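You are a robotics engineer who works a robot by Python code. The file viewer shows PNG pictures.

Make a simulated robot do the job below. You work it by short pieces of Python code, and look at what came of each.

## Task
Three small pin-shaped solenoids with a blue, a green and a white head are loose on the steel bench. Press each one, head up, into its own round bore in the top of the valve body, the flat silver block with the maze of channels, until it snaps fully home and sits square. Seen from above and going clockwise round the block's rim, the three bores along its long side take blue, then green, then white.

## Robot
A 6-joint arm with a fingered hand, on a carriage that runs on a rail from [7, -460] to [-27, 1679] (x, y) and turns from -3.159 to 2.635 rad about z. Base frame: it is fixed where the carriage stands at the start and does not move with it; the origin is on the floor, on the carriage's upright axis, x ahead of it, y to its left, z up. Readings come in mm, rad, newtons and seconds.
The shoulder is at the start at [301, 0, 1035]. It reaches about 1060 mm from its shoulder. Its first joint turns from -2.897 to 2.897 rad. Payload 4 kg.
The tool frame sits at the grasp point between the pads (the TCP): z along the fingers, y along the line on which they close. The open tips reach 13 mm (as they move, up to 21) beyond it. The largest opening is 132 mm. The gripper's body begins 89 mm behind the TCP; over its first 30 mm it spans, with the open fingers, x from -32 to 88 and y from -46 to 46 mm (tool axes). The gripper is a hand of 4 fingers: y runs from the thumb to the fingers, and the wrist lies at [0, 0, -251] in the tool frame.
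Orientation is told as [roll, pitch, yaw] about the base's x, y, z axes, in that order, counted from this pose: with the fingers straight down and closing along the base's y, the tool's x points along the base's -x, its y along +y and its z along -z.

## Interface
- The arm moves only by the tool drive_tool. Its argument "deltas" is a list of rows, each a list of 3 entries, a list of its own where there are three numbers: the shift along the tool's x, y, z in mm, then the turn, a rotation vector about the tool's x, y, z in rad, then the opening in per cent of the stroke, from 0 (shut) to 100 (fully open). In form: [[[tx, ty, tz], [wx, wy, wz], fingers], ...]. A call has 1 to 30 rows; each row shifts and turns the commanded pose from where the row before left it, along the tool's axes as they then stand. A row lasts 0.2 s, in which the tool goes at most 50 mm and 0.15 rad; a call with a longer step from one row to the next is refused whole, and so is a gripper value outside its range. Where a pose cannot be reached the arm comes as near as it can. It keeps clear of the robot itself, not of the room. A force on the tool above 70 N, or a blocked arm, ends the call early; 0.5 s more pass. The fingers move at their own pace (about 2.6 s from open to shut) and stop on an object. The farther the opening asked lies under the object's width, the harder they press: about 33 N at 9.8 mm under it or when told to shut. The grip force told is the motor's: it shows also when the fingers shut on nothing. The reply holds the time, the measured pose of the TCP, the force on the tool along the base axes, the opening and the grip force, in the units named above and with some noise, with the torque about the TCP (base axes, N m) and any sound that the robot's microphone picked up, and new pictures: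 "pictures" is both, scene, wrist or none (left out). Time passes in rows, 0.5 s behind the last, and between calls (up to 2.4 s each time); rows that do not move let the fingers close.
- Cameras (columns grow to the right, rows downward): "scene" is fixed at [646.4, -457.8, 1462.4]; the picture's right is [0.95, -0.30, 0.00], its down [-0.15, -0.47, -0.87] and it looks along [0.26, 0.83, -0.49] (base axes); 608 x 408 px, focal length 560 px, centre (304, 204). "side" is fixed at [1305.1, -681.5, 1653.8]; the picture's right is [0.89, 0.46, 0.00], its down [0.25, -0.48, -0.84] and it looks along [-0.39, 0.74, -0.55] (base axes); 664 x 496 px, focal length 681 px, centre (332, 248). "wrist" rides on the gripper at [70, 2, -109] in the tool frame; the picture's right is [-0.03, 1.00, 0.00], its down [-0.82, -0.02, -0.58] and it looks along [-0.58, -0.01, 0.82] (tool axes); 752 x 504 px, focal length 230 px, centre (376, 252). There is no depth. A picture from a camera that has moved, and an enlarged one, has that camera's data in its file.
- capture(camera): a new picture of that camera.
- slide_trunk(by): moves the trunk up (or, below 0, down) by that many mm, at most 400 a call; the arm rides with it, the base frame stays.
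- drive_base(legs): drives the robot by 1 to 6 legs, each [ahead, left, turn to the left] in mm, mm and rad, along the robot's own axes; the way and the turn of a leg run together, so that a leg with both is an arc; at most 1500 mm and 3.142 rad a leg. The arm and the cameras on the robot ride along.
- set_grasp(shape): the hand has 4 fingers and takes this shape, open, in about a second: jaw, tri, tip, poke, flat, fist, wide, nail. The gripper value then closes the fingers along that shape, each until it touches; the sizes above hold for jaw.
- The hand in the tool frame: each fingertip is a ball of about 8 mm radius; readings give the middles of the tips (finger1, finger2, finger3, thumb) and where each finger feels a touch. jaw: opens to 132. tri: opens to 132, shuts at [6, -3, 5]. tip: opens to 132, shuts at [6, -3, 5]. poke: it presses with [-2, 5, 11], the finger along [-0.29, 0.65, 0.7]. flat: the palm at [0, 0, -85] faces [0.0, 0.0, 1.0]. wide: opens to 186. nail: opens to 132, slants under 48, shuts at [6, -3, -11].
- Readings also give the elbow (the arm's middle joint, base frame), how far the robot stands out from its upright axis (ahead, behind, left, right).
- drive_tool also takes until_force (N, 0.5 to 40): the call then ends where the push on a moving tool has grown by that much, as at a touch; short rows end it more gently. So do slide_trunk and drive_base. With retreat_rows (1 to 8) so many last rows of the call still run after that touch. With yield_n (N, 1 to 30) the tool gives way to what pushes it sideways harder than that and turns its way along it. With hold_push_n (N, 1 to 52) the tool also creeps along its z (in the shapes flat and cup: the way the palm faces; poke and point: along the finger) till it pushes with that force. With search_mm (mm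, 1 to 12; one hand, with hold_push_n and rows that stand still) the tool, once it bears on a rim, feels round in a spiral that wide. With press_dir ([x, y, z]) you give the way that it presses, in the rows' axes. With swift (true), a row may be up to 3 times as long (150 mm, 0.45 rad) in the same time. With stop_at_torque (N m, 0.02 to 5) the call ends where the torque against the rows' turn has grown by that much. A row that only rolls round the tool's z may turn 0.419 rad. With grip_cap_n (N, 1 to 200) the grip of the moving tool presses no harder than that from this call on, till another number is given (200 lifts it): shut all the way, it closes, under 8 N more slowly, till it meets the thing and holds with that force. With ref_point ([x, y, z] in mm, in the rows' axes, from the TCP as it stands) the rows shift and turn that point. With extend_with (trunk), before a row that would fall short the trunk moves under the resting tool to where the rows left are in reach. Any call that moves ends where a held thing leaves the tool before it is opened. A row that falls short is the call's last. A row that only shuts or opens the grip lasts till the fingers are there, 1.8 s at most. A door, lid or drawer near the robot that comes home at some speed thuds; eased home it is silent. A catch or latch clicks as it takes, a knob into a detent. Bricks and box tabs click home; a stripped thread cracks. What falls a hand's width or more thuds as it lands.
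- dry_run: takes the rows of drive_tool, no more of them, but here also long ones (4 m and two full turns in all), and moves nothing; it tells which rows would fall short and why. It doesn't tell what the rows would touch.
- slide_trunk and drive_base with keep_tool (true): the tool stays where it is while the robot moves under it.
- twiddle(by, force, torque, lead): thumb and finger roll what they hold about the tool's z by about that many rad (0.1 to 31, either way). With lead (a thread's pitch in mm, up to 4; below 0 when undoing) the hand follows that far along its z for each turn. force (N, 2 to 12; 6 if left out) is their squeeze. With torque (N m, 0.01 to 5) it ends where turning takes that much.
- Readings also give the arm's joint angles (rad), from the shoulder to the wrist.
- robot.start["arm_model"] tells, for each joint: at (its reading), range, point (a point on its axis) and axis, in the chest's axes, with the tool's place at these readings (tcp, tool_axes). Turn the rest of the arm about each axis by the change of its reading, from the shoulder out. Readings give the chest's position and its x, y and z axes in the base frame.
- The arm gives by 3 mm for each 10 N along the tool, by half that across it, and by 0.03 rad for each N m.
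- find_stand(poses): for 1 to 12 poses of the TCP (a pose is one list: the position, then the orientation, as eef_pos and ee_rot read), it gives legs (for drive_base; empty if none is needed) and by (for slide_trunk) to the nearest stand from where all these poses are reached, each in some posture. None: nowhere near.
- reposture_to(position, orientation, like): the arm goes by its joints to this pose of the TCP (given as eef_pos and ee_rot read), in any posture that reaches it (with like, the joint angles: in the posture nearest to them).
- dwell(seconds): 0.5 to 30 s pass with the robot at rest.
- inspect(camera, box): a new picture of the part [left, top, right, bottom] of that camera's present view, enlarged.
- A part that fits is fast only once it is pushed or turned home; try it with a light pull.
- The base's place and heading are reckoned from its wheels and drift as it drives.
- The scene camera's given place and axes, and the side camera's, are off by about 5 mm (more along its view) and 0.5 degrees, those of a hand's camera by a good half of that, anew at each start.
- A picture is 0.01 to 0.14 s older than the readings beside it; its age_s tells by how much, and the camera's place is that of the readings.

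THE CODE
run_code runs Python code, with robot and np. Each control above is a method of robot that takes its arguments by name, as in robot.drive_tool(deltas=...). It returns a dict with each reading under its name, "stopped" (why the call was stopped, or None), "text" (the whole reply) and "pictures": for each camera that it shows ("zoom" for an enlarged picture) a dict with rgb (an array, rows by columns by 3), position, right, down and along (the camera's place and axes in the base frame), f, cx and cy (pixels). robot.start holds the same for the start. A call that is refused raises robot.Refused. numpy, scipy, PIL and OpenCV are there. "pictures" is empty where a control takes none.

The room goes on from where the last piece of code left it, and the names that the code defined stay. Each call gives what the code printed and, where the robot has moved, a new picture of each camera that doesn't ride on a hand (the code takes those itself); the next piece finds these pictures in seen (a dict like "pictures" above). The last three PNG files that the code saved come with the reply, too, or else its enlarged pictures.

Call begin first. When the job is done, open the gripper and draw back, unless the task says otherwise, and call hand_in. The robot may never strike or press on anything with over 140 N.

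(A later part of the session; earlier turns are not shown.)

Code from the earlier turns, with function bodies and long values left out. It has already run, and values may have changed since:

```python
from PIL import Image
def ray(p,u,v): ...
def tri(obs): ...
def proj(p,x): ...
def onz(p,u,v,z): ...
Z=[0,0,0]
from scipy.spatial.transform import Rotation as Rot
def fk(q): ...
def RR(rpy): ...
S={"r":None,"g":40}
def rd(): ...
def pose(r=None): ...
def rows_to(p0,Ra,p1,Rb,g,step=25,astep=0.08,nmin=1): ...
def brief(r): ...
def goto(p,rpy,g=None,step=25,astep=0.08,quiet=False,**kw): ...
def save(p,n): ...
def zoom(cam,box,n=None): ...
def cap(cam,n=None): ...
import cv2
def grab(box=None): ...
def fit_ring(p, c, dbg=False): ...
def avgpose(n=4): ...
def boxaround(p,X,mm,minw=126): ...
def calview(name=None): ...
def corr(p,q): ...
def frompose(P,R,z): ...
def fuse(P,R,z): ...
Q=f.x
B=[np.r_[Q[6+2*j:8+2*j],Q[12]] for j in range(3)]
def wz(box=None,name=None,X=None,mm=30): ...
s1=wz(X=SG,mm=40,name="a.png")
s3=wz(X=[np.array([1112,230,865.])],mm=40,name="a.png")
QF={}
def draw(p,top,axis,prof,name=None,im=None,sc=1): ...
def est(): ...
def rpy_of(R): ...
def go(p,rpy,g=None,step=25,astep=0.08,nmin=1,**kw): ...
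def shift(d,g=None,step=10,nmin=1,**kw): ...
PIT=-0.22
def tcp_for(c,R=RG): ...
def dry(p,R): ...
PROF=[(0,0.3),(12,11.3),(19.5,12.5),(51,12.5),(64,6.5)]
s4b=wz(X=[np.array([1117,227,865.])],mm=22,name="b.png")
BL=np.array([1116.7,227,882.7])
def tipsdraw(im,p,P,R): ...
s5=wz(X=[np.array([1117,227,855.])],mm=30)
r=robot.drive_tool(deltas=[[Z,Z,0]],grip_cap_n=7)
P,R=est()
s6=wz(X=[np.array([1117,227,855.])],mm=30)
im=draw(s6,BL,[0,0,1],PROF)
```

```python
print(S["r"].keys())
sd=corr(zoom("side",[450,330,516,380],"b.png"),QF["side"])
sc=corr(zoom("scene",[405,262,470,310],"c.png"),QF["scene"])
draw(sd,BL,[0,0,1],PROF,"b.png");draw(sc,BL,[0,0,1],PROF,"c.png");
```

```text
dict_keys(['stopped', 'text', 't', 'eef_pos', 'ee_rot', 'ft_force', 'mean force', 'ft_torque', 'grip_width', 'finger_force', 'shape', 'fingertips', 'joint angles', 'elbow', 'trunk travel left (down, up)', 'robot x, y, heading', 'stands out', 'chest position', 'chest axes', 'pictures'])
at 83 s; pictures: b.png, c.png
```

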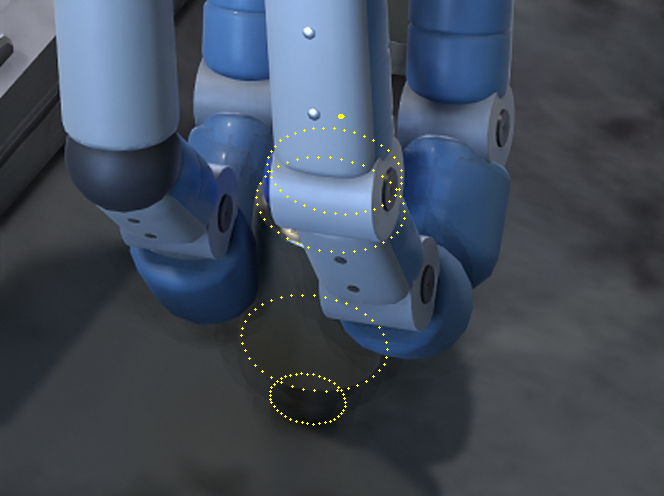

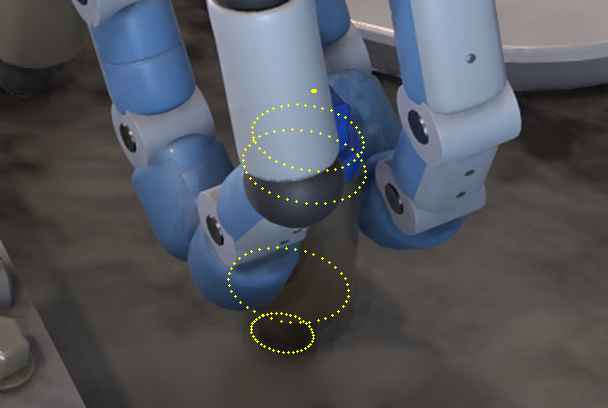

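```python
box=boxaround(corr(fuse(*pose(),cap("wrist")),Q),[np.array([1117,227,855.])],30)
a=wz(box=box)
r=shift([0,0,3],nmin=3);r=robot.dwell(seconds=2);print(r["text"]);S["r"]=r
b=wz(box=box)
Image.fromarray(np.hstack([a["rgb"][:,200:560],b["rgb"][:,200:560]])).save("a.png")
sd2=corr(zoom("side",[450,330,516,380]),QF["side"])
def boost(im): return (255*np.clip(im/255.*1.8,0,1)**0.8).astype(np.uint8)
Image.fromarray(boost(np.hstack([sd["rgb"][:,130:500],sd2["rgb"][:,130:500]]))).save("b.png")
```

```text
t 84.5 pos [1115.5, 228.5, 865.5] rot [-0.003, -0.217, 0.0] F [1.2, 0.1, -1.3] T [-0.02, -0.01, 0.0] w 0.0 ff 5.3 stop None
t: 86.5
eef_pos: [1115.5, 228.5, 865.4]
ee_rot: [-0.003, -0.216, 0.0]
ft_force: [0.0, 0.0, 0.2]
mean force: [-0.08, -0.01, -0.8]
ft_torque: [0.0, 0.0, 0.02]
grip_width: 0.0
finger_force: 6.9
shape: jaw
fingertips: [[18.3, 6.3, 6.7], [-17.8, 6.5, 4.9], [-17.5, -5.2, 4.9], [19.4, -5.2, 5.4]]
joint angles: [0.169, 1.148, 0.0, 0.696, 0.035, 1.082, -1.747]
elbow: [694.2, 291.4, 1171.2]
trunk travel left (down, up): [-350.0, 278.0]
robot x, y, heading: [-4.2, 356.8, 0.007]
stands out: [1149.0, 300.0, 1556.0, 1047.0]
chest position: [295.1, 356.9, 1034.8]
chest axes: [[1.0, 0.0044, 0.0], [-0.0044, 1.0, 0.0], [0.0, 0.0, 1.0]]
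at 86 s; pictures: scene, side, a.png, b.png
```

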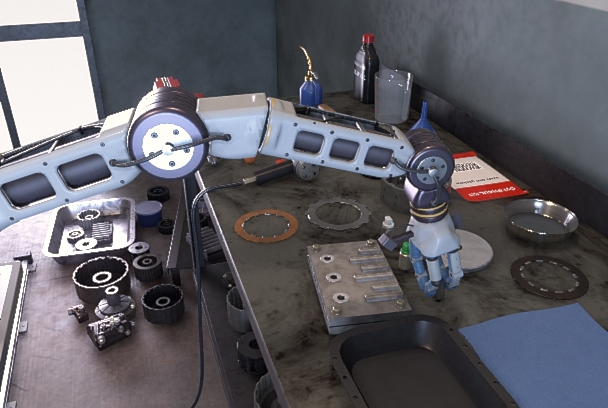

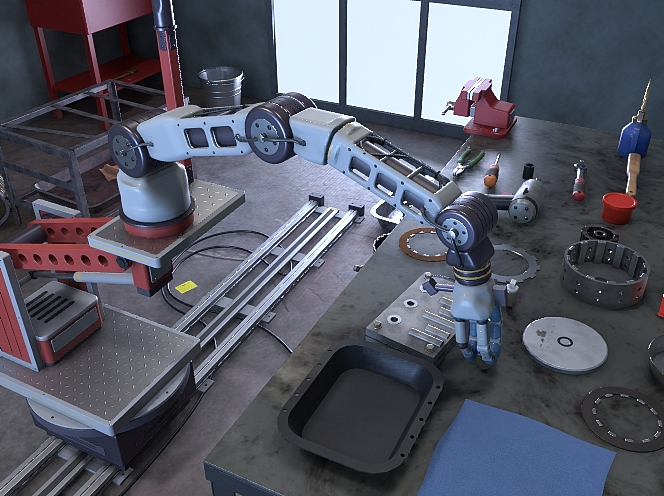

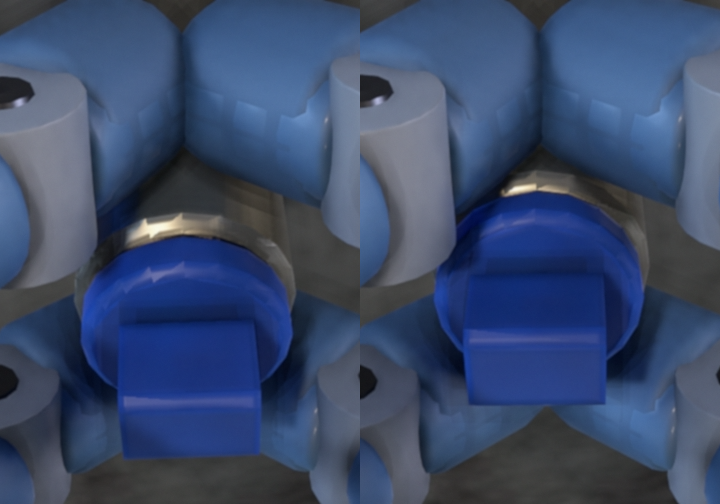

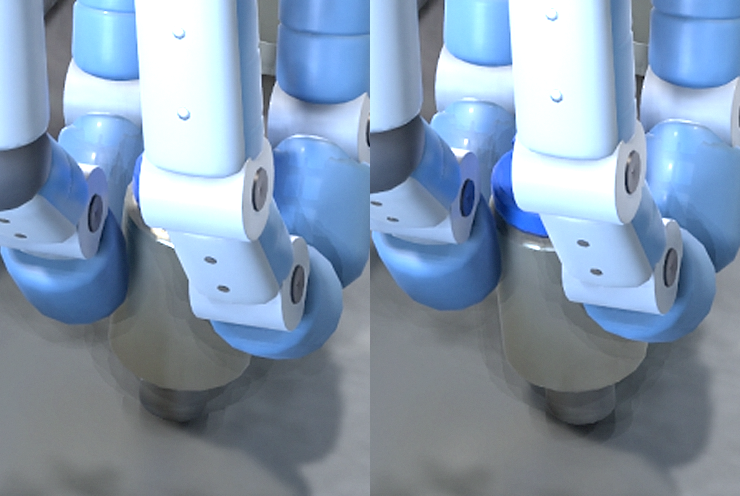

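```python
r=shift([0,0,-3.5],nmin=3)
r=robot.drive_tool(deltas=[[Z,Z,g] for g in [3,3,6,6,9,9,12,12,16,20,25,30,35,40,45]]);S["g"]=45;brief(r)
robot.dwell(seconds=1.5)
P,R=est()
s6=wz(X=[np.array([1117,227,855.])],mm=30)
im=draw(s6,BL,[0,0,1],PROF,"a.png")
sd2=corr(zoom("side",[450,330,516,380]),QF["side"]);draw(sd2,BL,[0,0,1],PROF,"b.png");
```

```text
t 87.5 pos [1112.9, 228.4, 860.2] rot [-0.003, -0.217, 0.0] F [0.3, 0.3, 0.0] T [-0.03, 0.01, -0.01] w 0.0 ff 4.7 stop None
t 93.6 pos [1113.7, 228.6, 858.8] rot [-0.003, -0.217, 0.0] F [0.7, -0.8, -0.3] T [-0.01, -0.01, -0.03] w 59.7 ff 5.4 stop None
at 96 s; pictures: scene, side, a.png, b.png
```

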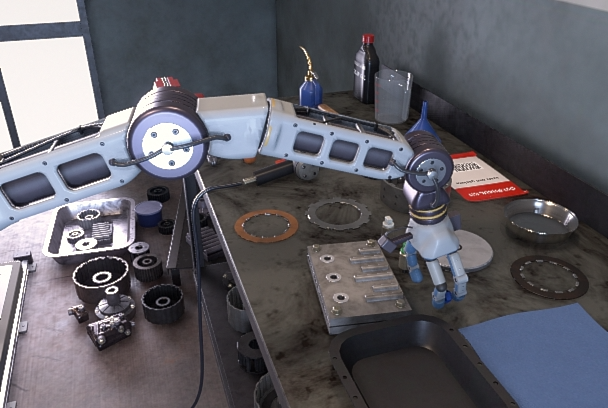

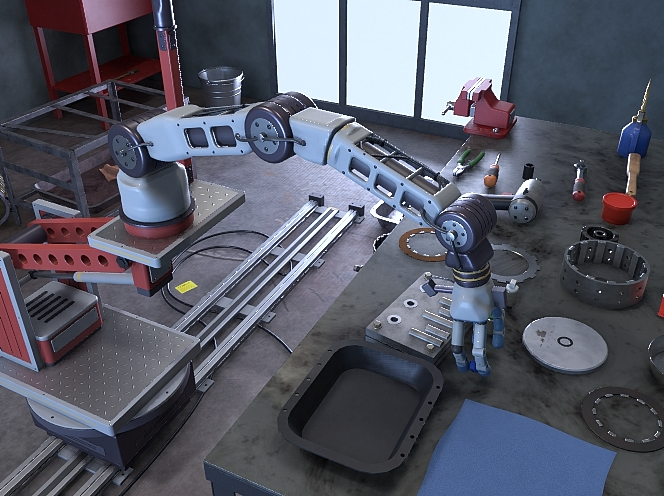

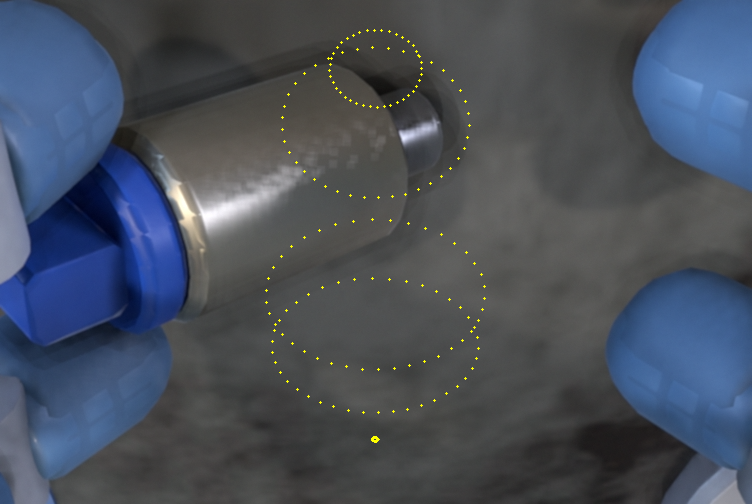

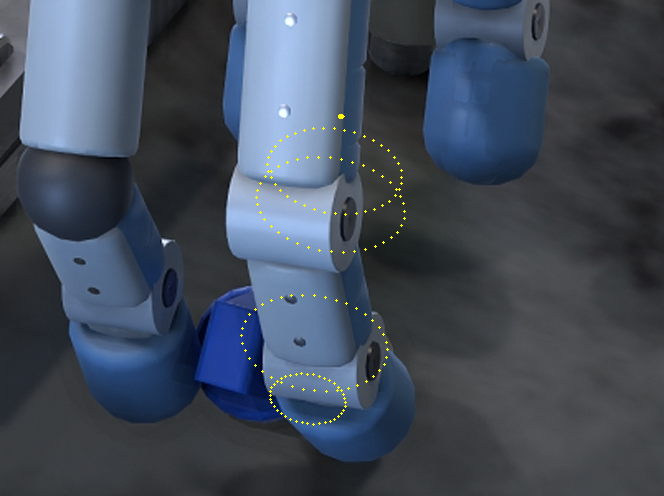

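```python
print(rd()["text"])
s7=wz(X=[np.array([1117,212,845.])],mm=45,name="a.png")
sc=corr(zoom("scene",[405,270,475,320]),QF["scene"]);Image.fromarray(boost(sc["rgb"])).save("b.png")
sd2=corr(zoom("side",[440,335,516,390]),QF["side"]);Image.fromarray(boost(sd2["rgb"])).save("c.png")
```

```text
t: 96.1
eef_pos: [1113.7, 228.7, 858.8]
ee_rot: [-0.003, -0.217, 0.0]
ft_force: [-0.1, -0.7, 0.1]
mean force: [0.34, -0.08, -0.17]
ft_torque: [0.02, -0.01, 0.03]
grip_width: 57.5
finger_force: 0.5
shape: jaw
fingertips: [[17.7, 36.0, 5.6], [-18.4, 36.5, 4.5], [-17.7, -35.6, 5.3], [17.6, -35.8, 4.8]]
touch: [-, -, -, [11.0, -34.4, 4.7]]
joint angles: [0.169, 1.147, 0.0, 0.71, 0.037, 1.07, -1.749]
elbow: [694.5, 293.5, 1172.5]
trunk travel left (down, up): [-350.0, 278.0]
robot x, y, heading: [-4.2, 356.8, 0.007]
stands out: [1148.0, 300.0, 1556.0, 1047.0]
chest position: [295.0, 356.9, 1034.8]
chest axes: [[1.0, 0.0044, 0.0], [-0.0044, 1.0, 0.0], [0.0, 0.0, 1.0]]
at 96 s; pictures: scene, side, a.png, b.png, c.png
```

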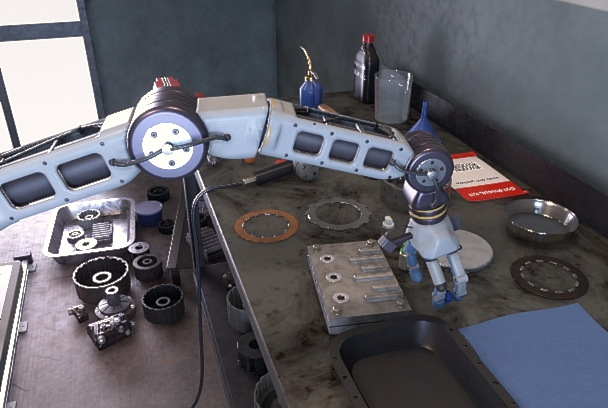

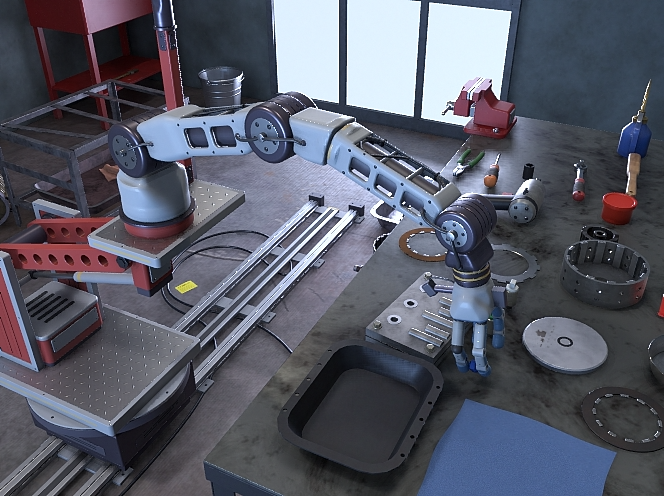

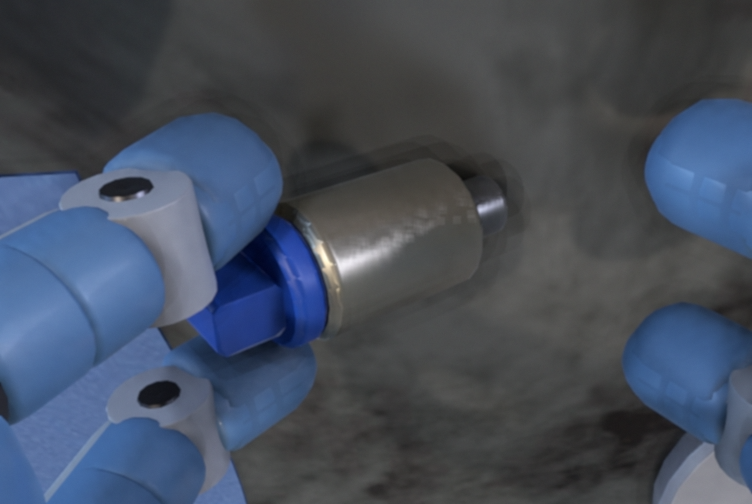

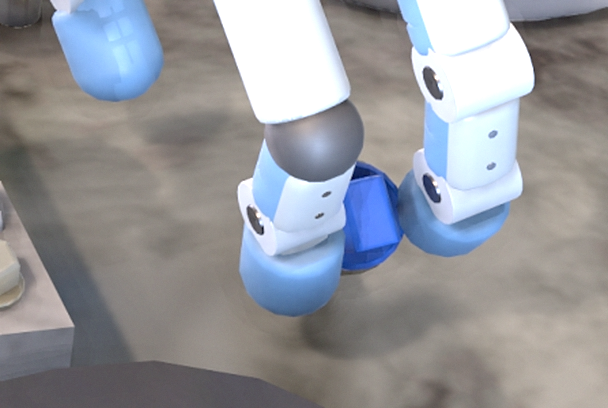

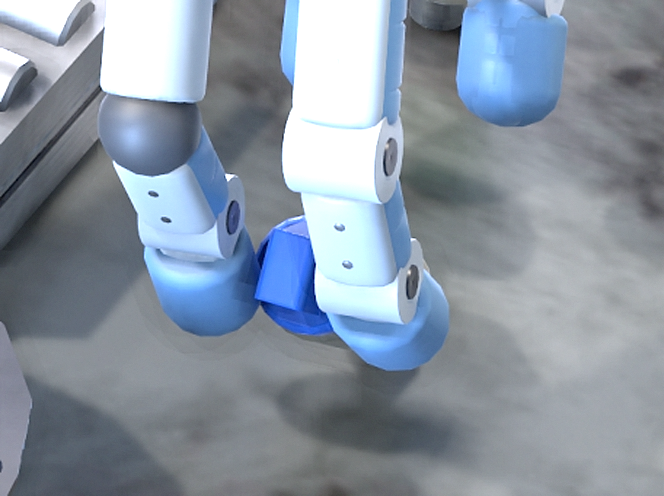

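```python
H,res_=tri([(sc,372,213),(sd2,283,272)]);print(H,res_)
H2,res_=tri([(sc,372,213),(sd2,283,272),(s7,200,322)]);print(H2,res_)
for z in [822,824,826]: print(onz(s7,495,203,z))
N=onz(s7,495,203,824)
ax=(H2-N);print(np.linalg.norm(ax),ax/np.linalg.norm(ax))
draw(s7,H2,ax,PROF,"a.png");draw(sd2,H2,ax,PROF,"b.png");
P,R=est()
for t in S["r"]["fingertips"]: print(P+R@np.array(t))
```

```text
[1112.834  182.956  864.475] [0.7, 0.7]
[1113.466  184.551  863.525] [0.4, 1.4, 1.1]
[1124.48   233.923  822.   ]
[1122.908  233.857  824.   ]
[1121.335  233.792  826.   ]
63.89461948940549 [-0.148 -0.772  0.619]
[1097.875  264.627  849.804]
[1132.887  265.127  858.671]
[1132.315  193.025  857.984]
[1097.739  192.83   850.852]
at 97 s; pictures: scene, side, a.png, b.png
```

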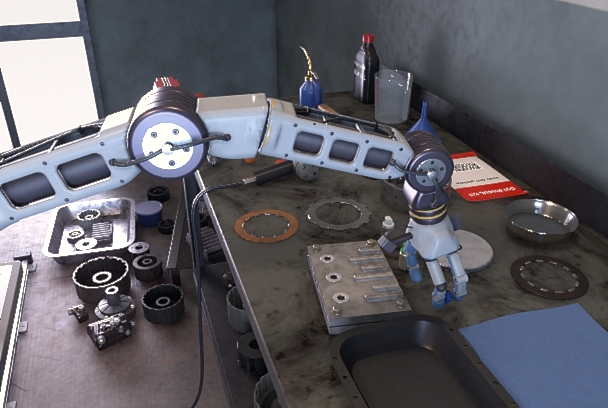

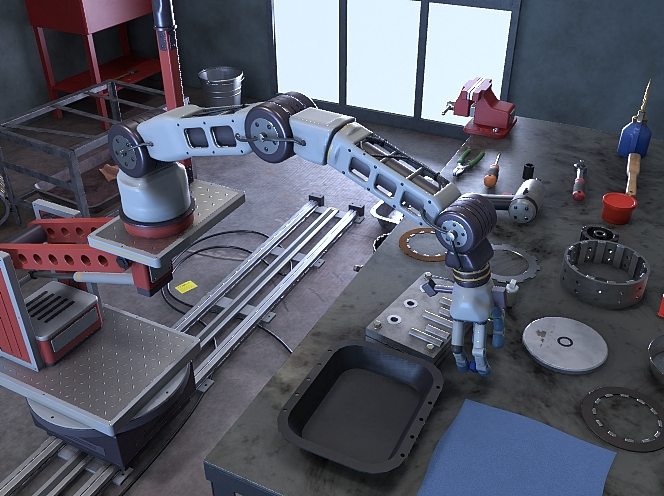

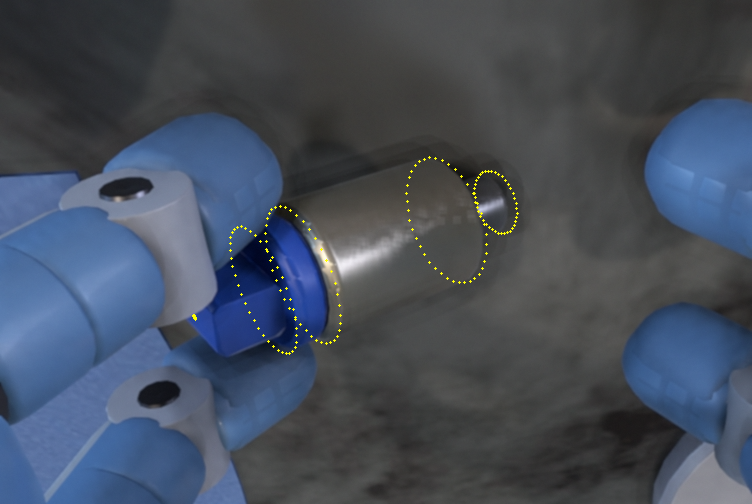

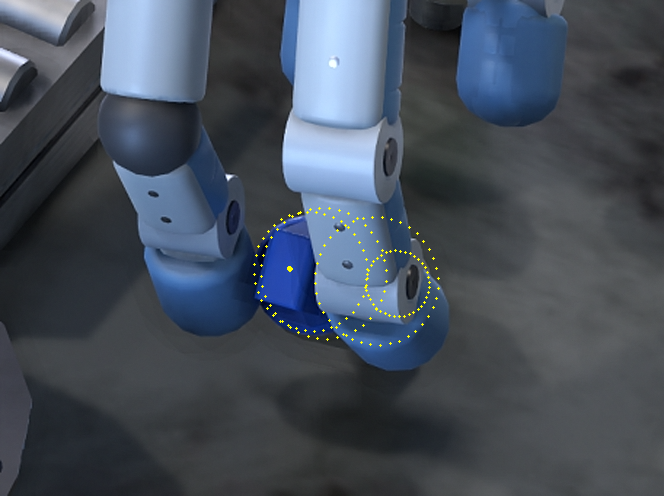

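```python
S["g"]=45
r=shift([1.2,6.6,5.5],step=1.0);print(r.get("touch"))
r=rd();print(r.get("touch"),r["mean force"])
s8=wz(X=[np.array([1119,218,848.])],mm=45,name="a.png")
sc=corr(zoom("scene",[405,265,475,315]),QF["scene"]);Image.fromarray(boost(sc["rgb"])).save("b.png")
```

```text
t 98.6 pos [1117.4, 233.3, 865.0] rot [-0.003, -0.217, 0.0] F [-0.4, 0.8, -0.3] T [-0.04, 0.0, 0.0] w 58.7 ff 0.0 stop None
None
None [-0.28, 0.04, 0.0]
at 99 s; pictures: scene, side, a.png, b.png
```

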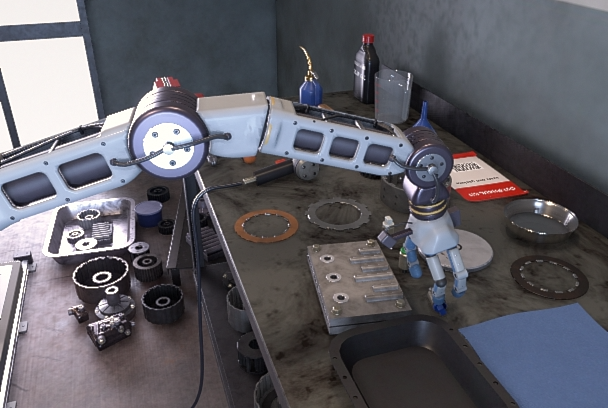

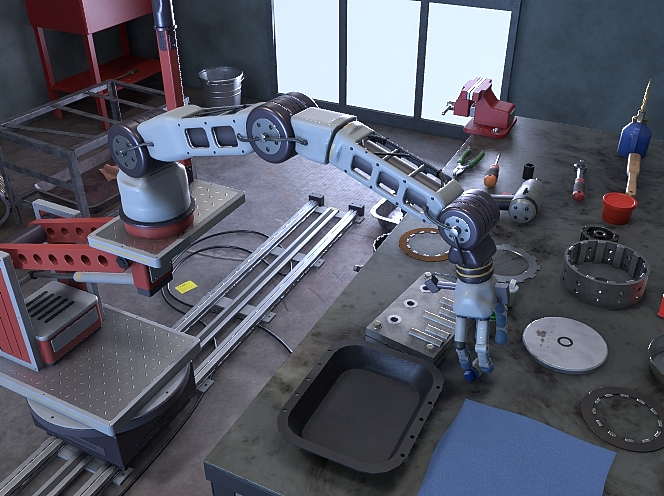

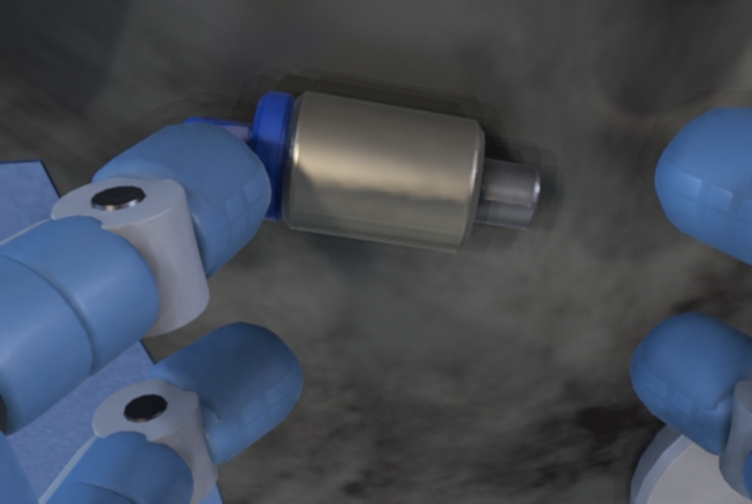

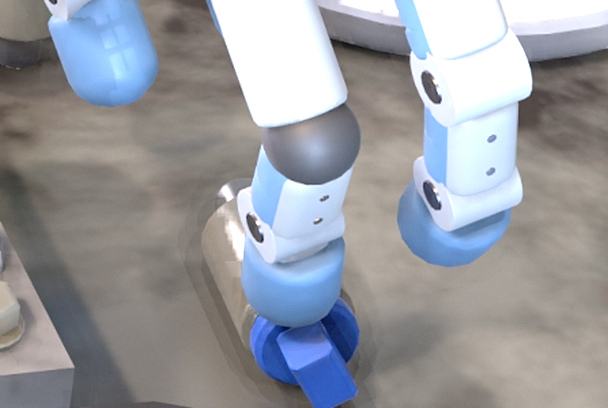

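```python
r=shift([-5,0,35],step=7)
go([1110,205,900],[0,-0.22,0],60)
P,R=est()
l1=wz(X=[np.array([1120,205,831.])],mm=45,name="a.png")
sc=corr(zoom("scene",[410,280,470,325]),QF["scene"]);Image.fromarray(boost(sc["rgb"])).save("b.png")
sd2=corr(zoom("side",[440,350,510,402]),QF["side"]);Image.fromarray(boost(sd2["rgb"])).save("c.png")
```

```text
t 100.7 pos [1111.9, 234.0, 901.0] rot [-0.003, -0.217, 0.0] F [0.1, -0.2, 0.3] T [-0.03, 0.01, 0.0] w 58.7 ff 0.0 stop None
t 102.0 pos [1111.3, 204.7, 900.1] rot [-0.003, -0.217, 0.0] F [0.5, 0.0, 0.0] T [0.0, 0.02, 0.01] w 79.4 ff 0.0 stop None
at 102 s; pictures: scene, side, a.png, b.png, c.png
```

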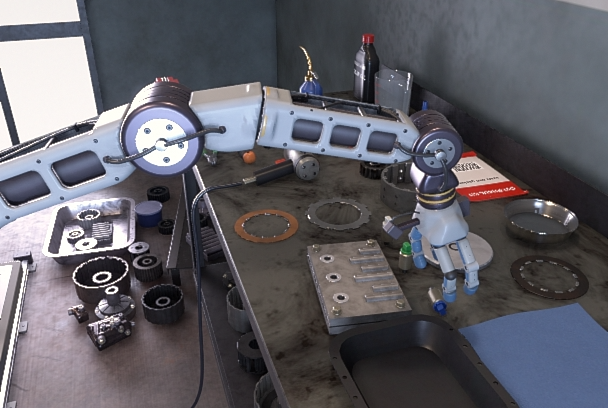

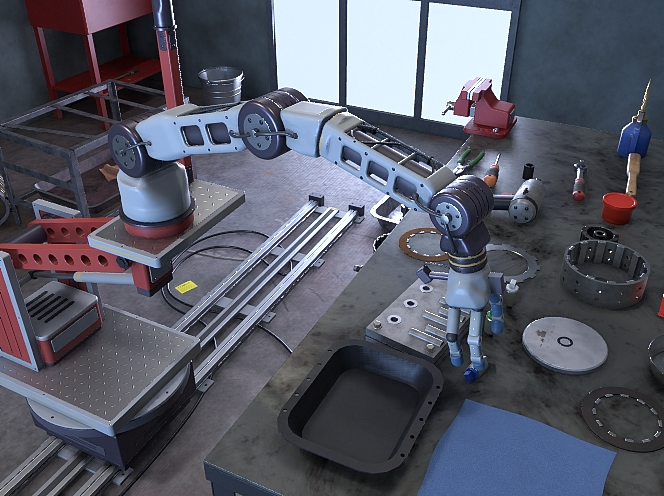

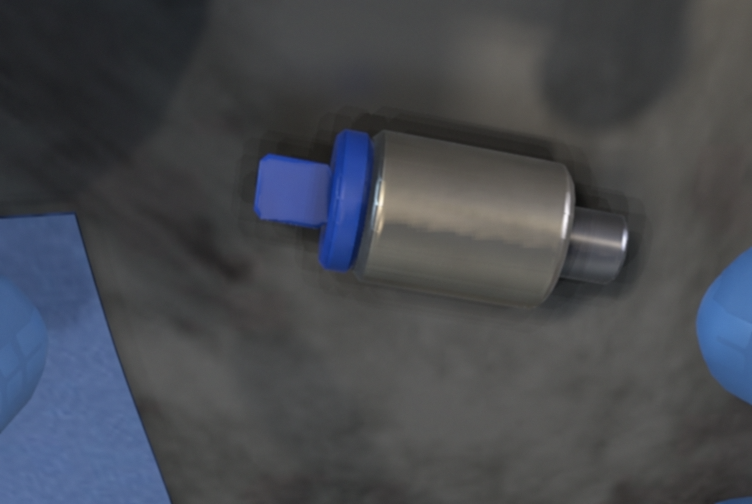

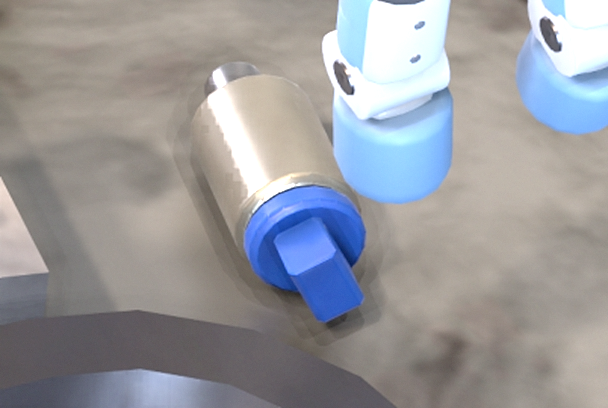

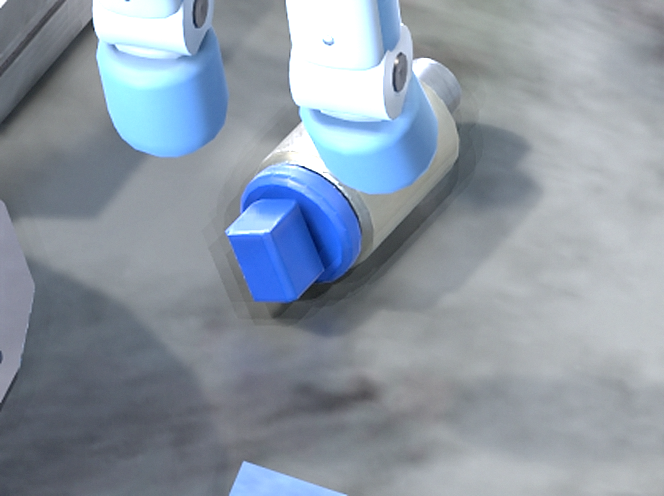

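```python
H,res_=tri([(sc,333,290),(sd2,259,268),(l1,258,188)]);print(H,res_)
N=onz(l1,619,250,H[2]);print(N,np.linalg.norm(H-N))
ax=(H-N)/np.linalg.norm(H-N);print(ax)
PROF=[(0,0.3),(12,11.3),(19.5,12.5),(51,12.5),(63,6.5)]
draw(l1,H,ax,PROF,"a.png")
# connector end face corners
for a,b in [((300,272),(226,232)),((335,254),(272,233)),((364,303),(293,302)),((324,324),(255,301))]:
    print(tri([(sc,*a),(sd2,*b)]))
p1=corr(zoom("scene",[320,270,500,391],"b.png"),QF["scene"])
p2=corr(zoom("side",[340,320,520,455],"c.png"),QF["side"])
```

```text
[1106.861  184.499  830.902] [0.9, 0.8, 0.6]
[1120.6    248.419  830.902] 65.38008643509022
[-0.21  -0.978  0.   ]
(array([1099.631,  183.899,  837.397]), [0.0, 0.0])
(array([1107.523,  185.092,  839.087]), [0.2, 0.2])
(array([1113.421,  181.984,  827.773]), [0.1, 0.1])
(array([1106.158,  183.519,  823.476]), [0.3, 0.3])
at 102 s; pictures: a.png, b.png, c.png
```

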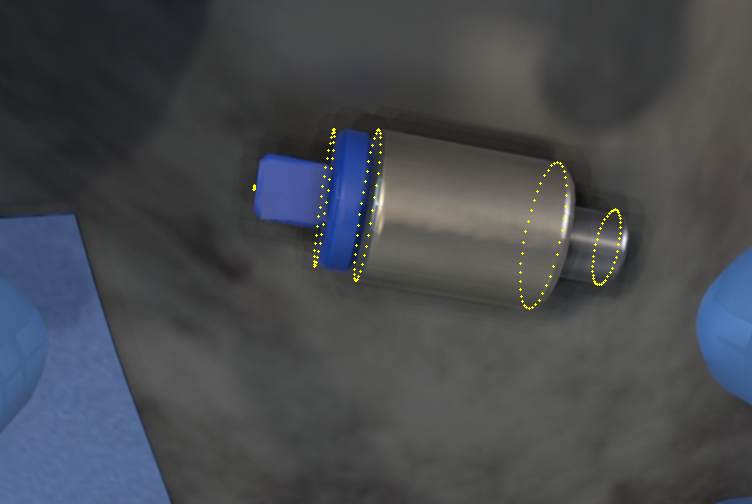

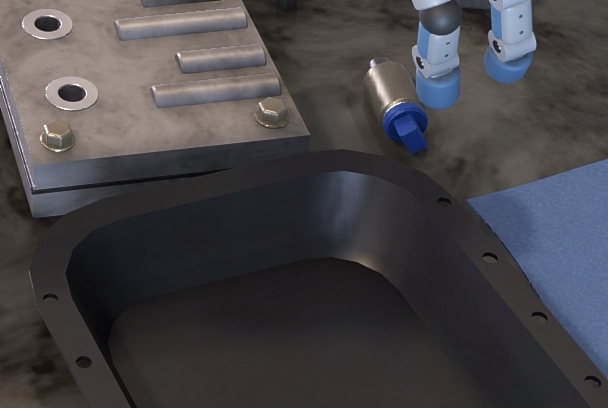

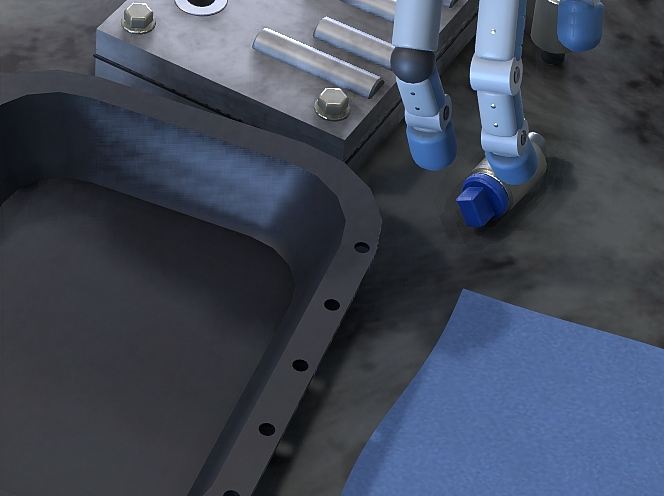

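```python
print("pan hole",tri([(p1,444,201),(p2,362,247)]),tri([(p1,489,257),(p2,332,305)]))
zp=tri([(p1,444,201),(p2,362,247)])[0][2]
for uv in [(382,225),(372,190),(345,162),(300,142),(150,95)]: print("rim",onz(p2,*uv,zp))
print("bolts",tri([(p1,57,129),(p2,139,12)]),tri([(p1,272,106),(p2,332,97)]))
print("rib",tri([(p1,155,87),(p2,262,30)]))
# pinch frame: tool x toward the nose, lean about it
def frame(xdir,lean):
    x=np.array(xdir,float);x/=np.linalg.norm(x);z=np.array([0,0,-1.]);y=np.cross(z,x)
    R=np.c_[x,y,z]
    return R@Rot.from_rotvec([lean,0,0]).as_matrix()
for lean in [-0.3,-0.25]:
    Rp=frame(-ax*[1,1,0],lean);print(Rp, rpy_of(Rp))
    pin=H-ax*5
    tcp=pin-Rp@np.array([18,0,5]);print(tcp)
    dry(tcp+[0,0,60],Rp);dry(tcp,Rp)
```

```text
pan hole (array([1079.042,  113.544,  859.155]), [0.3, 0.3]) (array([1079.939,   75.271,  858.39 ]), [0.2, 0.2])
rim [1082.049  130.121  859.155]
rim [1070.108  149.543  859.155]
rim [1052.514  161.712  859.155]
rim [1029.039  165.338  859.155]
rim [953.056 164.846 859.155]
bolts (array([922.651, 217.871, 861.11 ]), [0.1, 0.1]) (array([1031.374,  199.773,  861.351]), [0.3, 0.3])
rib (array([981.943, 233.333, 860.145]), [0.5, 0.5])
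[[ 0.21   0.934  0.289]
 [ 0.978 -0.201 -0.062]
 [ 0.     0.296 -0.955]] [ 0.3    0.    -1.783]
[1102.685  172.099  835.679]
every row is in reach
fingertips at the last pose, as now bent (base frame): [[1151.0, 181.0, 904.0], [1144.0, 145.0, 904.0], [1055.0, 164.0, 877.0], [1062.0, 200.0, 875.0]]
every row is in reach
fingertips at the last pose, as now bent (base frame): [[1151.0, 181.0, 844.0], [1144.0, 145.0, 844.0], [1055.0, 164.0, 816.0], [1062.0, 200.0, 815.0]]
[[ 0.21   0.947  0.242]
 [ 0.978 -0.204 -0.052]
 [ 0.     0.247 -0.969]] [ 0.25   0.    -1.783]
[1102.92   172.049  835.747]
every row is in reach
fingertips at the last pose, as now bent (base frame): [[1152.0, 181.0, 901.0], [1145.0, 145.0, 902.0], [1055.0, 164.0, 879.0], [1062.0, 200.0, 878.0]]
every row is in reach
fingertips at the last pose, as now bent (base frame): [[1152.0, 181.0, 841.0], [1145.0, 145.0, 841.0], [1055.0, 165.0, 819.0], [1062.0, 200.0, 818.0]]
at 102 s; pictures: scene, side
```

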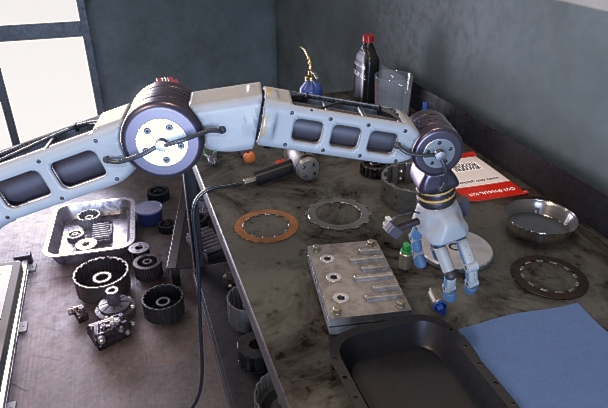

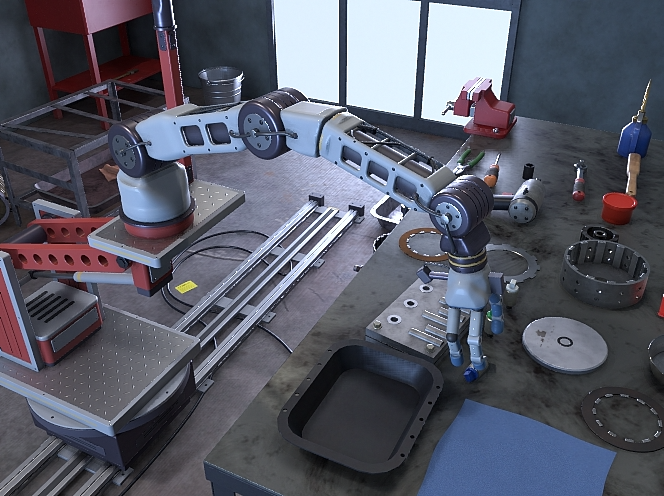

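```python
go([1090,200,925],[0,-0.22,0],22)
robot.dwell(seconds=1.5)
P,R=est();print(S["r"]["fingertips"])
fw=wz(box=[150,130,600,431],name="a.png")
def totool(p,P,R): return dict(p,position=R.T@(p["position"]-P),right=R.T@p["right"],down=R.T@p["down"],along=R.T@p["along"])
fwt=totool(fw,P,R)
im=fw["rgb"].copy()
for y in range(-70,71,10):
    for z in range(-80,21,10):
        u,v=proj(fwt,[27.5,y,z])
        if 0<u<752 and 0<v<504:
            cv2.circle(im,(int(u),int(v)),2,(255,255,0),-1)
            if y%20==0 and z%20==0: cv2.putText(im,f"{y},{z}",(int(u)+3,int(v)),cv2.FONT_HERSHEY_SIMPLEX,0.38,(255,0,0),1)
Image.fromarray(im).save("a.png")
```

```text
t 103.8 pos [1088.4, 199.7, 923.3] rot [0.004, -0.219, 0.005] F [-0.4, 0.7, -0.4] T [0.01, -0.02, 0.0] w 46.2 ff 0.0 stop None
[[18.7, 21.7, 5.8], [-18.3, 22.8, 5.8], [-17.9, -23.6, 4.8], [18.0, -23.8, 6.6]]
at 106 s; pictures: scene, side, a.png
```

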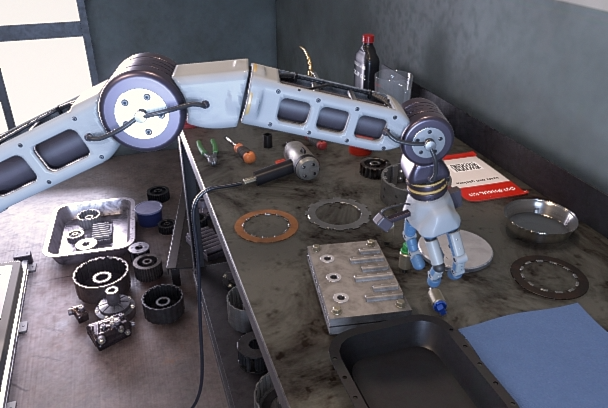

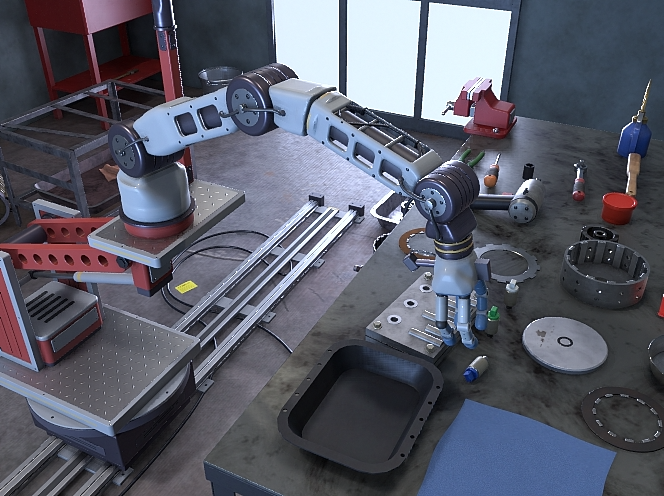

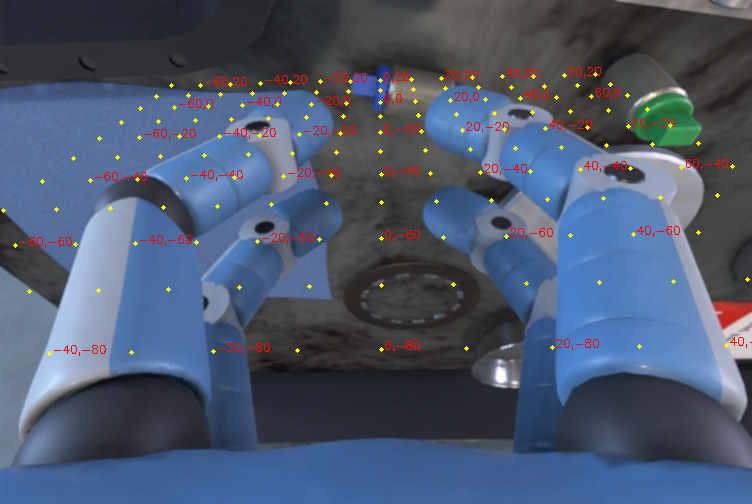

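```python
go([960,310,950],[0,0,0],70,step=30)
r=robot.drive_base(legs=[[2.9,-187,0]]);brief(r);S["r"]=r;print(r["robot x, y, heading"],r["chest position"],r["chest axes"])
Bold=[b.copy() for b in B]
def measure_bores(js=(0,1,2),name=None):
    est();z=wz(X=[B[j] for j in js],mm=24,name=name);out={}
    for j in js:
        o=fit_ring(z,B[j]);o=fit_ring(z,o["out"][0])
        print(j,o["out"][0],round(o["out"][1],2),round(o["out"][2],2))
        if o["out"][2]<0.2: out[j]=o["out"][0]
    return out
M=[]
go([955,300,925],[0,0,0],80,step=30);M.append(measure_bores(name="a.png"))
go([985,290,920],[0,0,0],80);M.append(measure_bores())
go([935,300,925],[0,-0.2,0],80);M.append(measure_bores())
```

```text
t 108.1 pos [960.7, 308.3, 949.3] rot [-0.002, -0.008, -0.003] F [0.0, -0.6, 0.0] T [0.0, -0.02, -0.06] w 89.2 ff 0.1 stop None
t 109.8 pos [963.5, 119.2, 949.2] rot [-0.003, -0.006, -0.007] F [0.5, -0.3, 1.0] T [0.03, -0.02, -0.01] w 89.2 ff 0.0 stop None
[-1.7, 172.1, -0.003] [298.2, 170.8, 1035.7] [[1.0, 0.0004, 0.0], [-0.0004, 1.0, 0.0], [0.0, 0.0, 1.0]]
t 112.8 pos [955.7, 302.9, 926.1] rot [-0.002, 0.001, 0.003] F [0.0, 1.0, -0.4] T [0.02, 0.0, -0.02] w 103.8 ff 0.0 stop None
0 [941.557 248.783 855.466] 13.42 0.08
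1 [950.043 307.667 855.466] 13.47 0.03
2 [958.731 366.503 855.466] 13.37 0.12
t 114.8 pos [984.0, 288.8, 920.7] rot [0.005, -0.003, 0.002] F [-0.5, -1.1, -0.9] T [-0.03, -0.02, 0.01] w 103.8 ff 0.0 stop None
0 [941.102 248.511 855.466] 13.38 0.08
1 [949.599 307.293 855.466] 13.45 0.1
2 [958.352 366.17  855.466] 13.29 0.1
t 116.9 pos [936.8, 298.3, 924.9] rot [0.005, -0.197, -0.008] F [-0.3, -0.1, 0.0] T [-0.01, 0.0, -0.01] w 103.8 ff 0.2 stop None
0 [941.964 248.354 855.466] 13.51 0.09
1 [950.716 307.528 855.466] 13.49 0.07
2 [959.438 366.679 855.466] 13.56 0.09
at 117 s; pictures: scene, side, a.png
```

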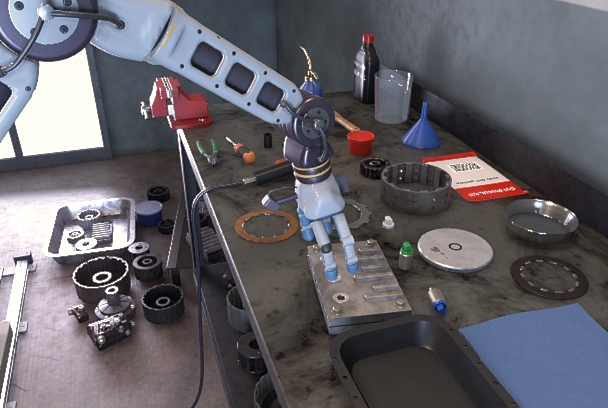

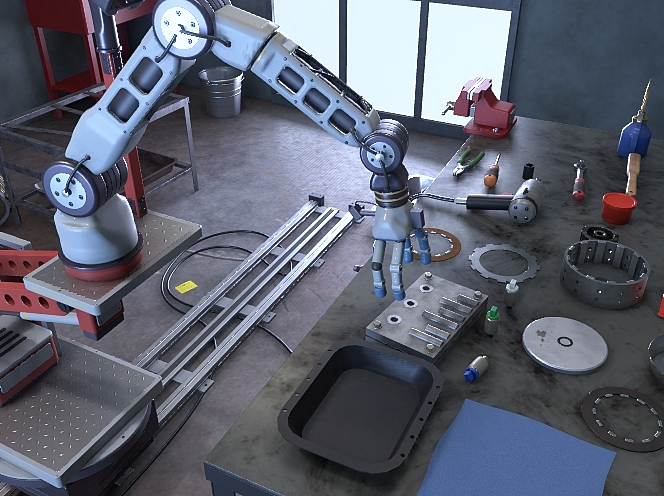

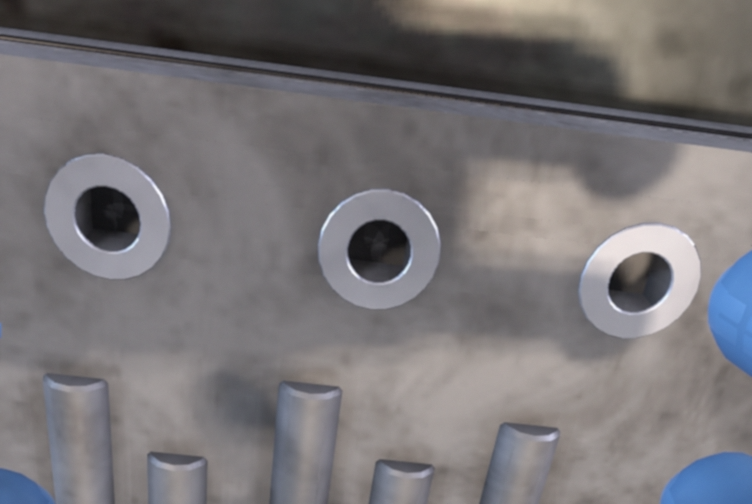

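```python
for j in range(3): B[j]=(np.mean([m[j] for m in M],0)*2+Bold[j])/3
print(B)
AZ=0.121
def roll(a,n=None):
    n=n or int(np.ceil(abs(a)/0.2));
    while n>0:
        k=min(n,30);r=robot.drive_tool(deltas=[[Z,[0,0,a/n],S["g"]]]*k);a-=a/n*k;n-=k
    S["r"]=r;brief(r);print(r["joint angles"]);return r
go([935,248,1000],[0,0,AZ],25)
roll(np.pi)
def Rhor(az,el=0):
    z=np.array([np.cos(az)*np.cos(el),np.sin(az)*np.cos(el),-np.sin(el)]);y=np.array([np.sin(az),-np.cos(az),0]);x=np.cross(y,z)
    return np.c_[x,y,z]
print(Rhor(AZ))
p0,Ra=est();print(robot.dry_run(deltas=rows_to(p0,Ra,np.array([935,248,1000.]),Rhor(AZ),25,25,0.08))["text"])
```

```text
[array([941.539, 248.688, 855.466]), array([950.137, 307.663, 855.466]), array([958.876, 366.66 , 855.466])]
t 119.1 pos [934.1, 247.8, 997.8] rot [0.001, -0.004, 0.12] F [-0.1, -0.6, -0.8] T [0.0, -0.01, 0.0] w 53.4 ff 0.2 stop None
t 122.8 pos [934.2, 248.7, 997.8] rot [0.008, -0.002, -3.016] F [-0.1, -0.2, -0.3] T [0.01, -0.03, -0.03] w 34.8 ff 0.1 stop None
[-0.126, 0.621, 0.0, 1.344, -0.007, 1.18, 1.576]
[[ 0.     0.121  0.993]
 [ 0.    -0.993  0.121]
 [ 1.     0.    -0.   ]]
every row is in reach
fingertips at the last pose, as now bent (base frame): [[944.0, 225.0, 1018.0], [944.0, 225.0, 982.0], [938.0, 275.0, 982.0], [938.0, 275.0, 1018.0]]
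at 123 s; pictures: scene, side
```

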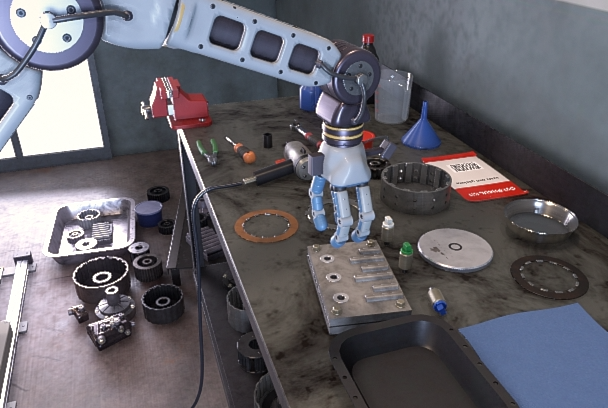

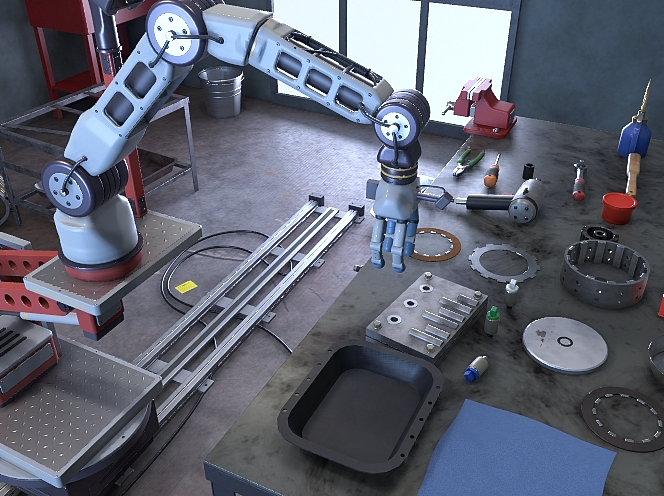

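```python
r=go([935,248,1000],Rhor(AZ),25,astep=0.07);print(r["joint angles"])
r=go([935,248,925],Rhor(AZ),25,step=10,until_force=5);print(r["joint angles"])
est();wz(name="a.png");
p1=zoom("scene",[140,140,440,341],"b.png")
```

```text
t 128.9 pos [936.1, 249.4, 998.9] rot [-2.307, 1.568, 0.952] F [0.1, -0.3, -0.4] T [-0.01, 0.0, -0.02] w 34.8 ff 0.0 stop None
[-0.127, 0.613, 0.0, 2.327, 0.009, -1.372, 1.573]
t 132.7 pos [934.9, 248.2, 925.1] rot [-2.267, 1.567, 0.992] F [0.2, -0.6, -0.2] T [0.0, 0.05, 0.0] w 34.8 ff 0.0 stop None
[-0.122, 0.808, 0.0, 2.29, 0.003, -1.531, 1.574]
at 133 s; pictures: scene, side, a.png, b.png
```

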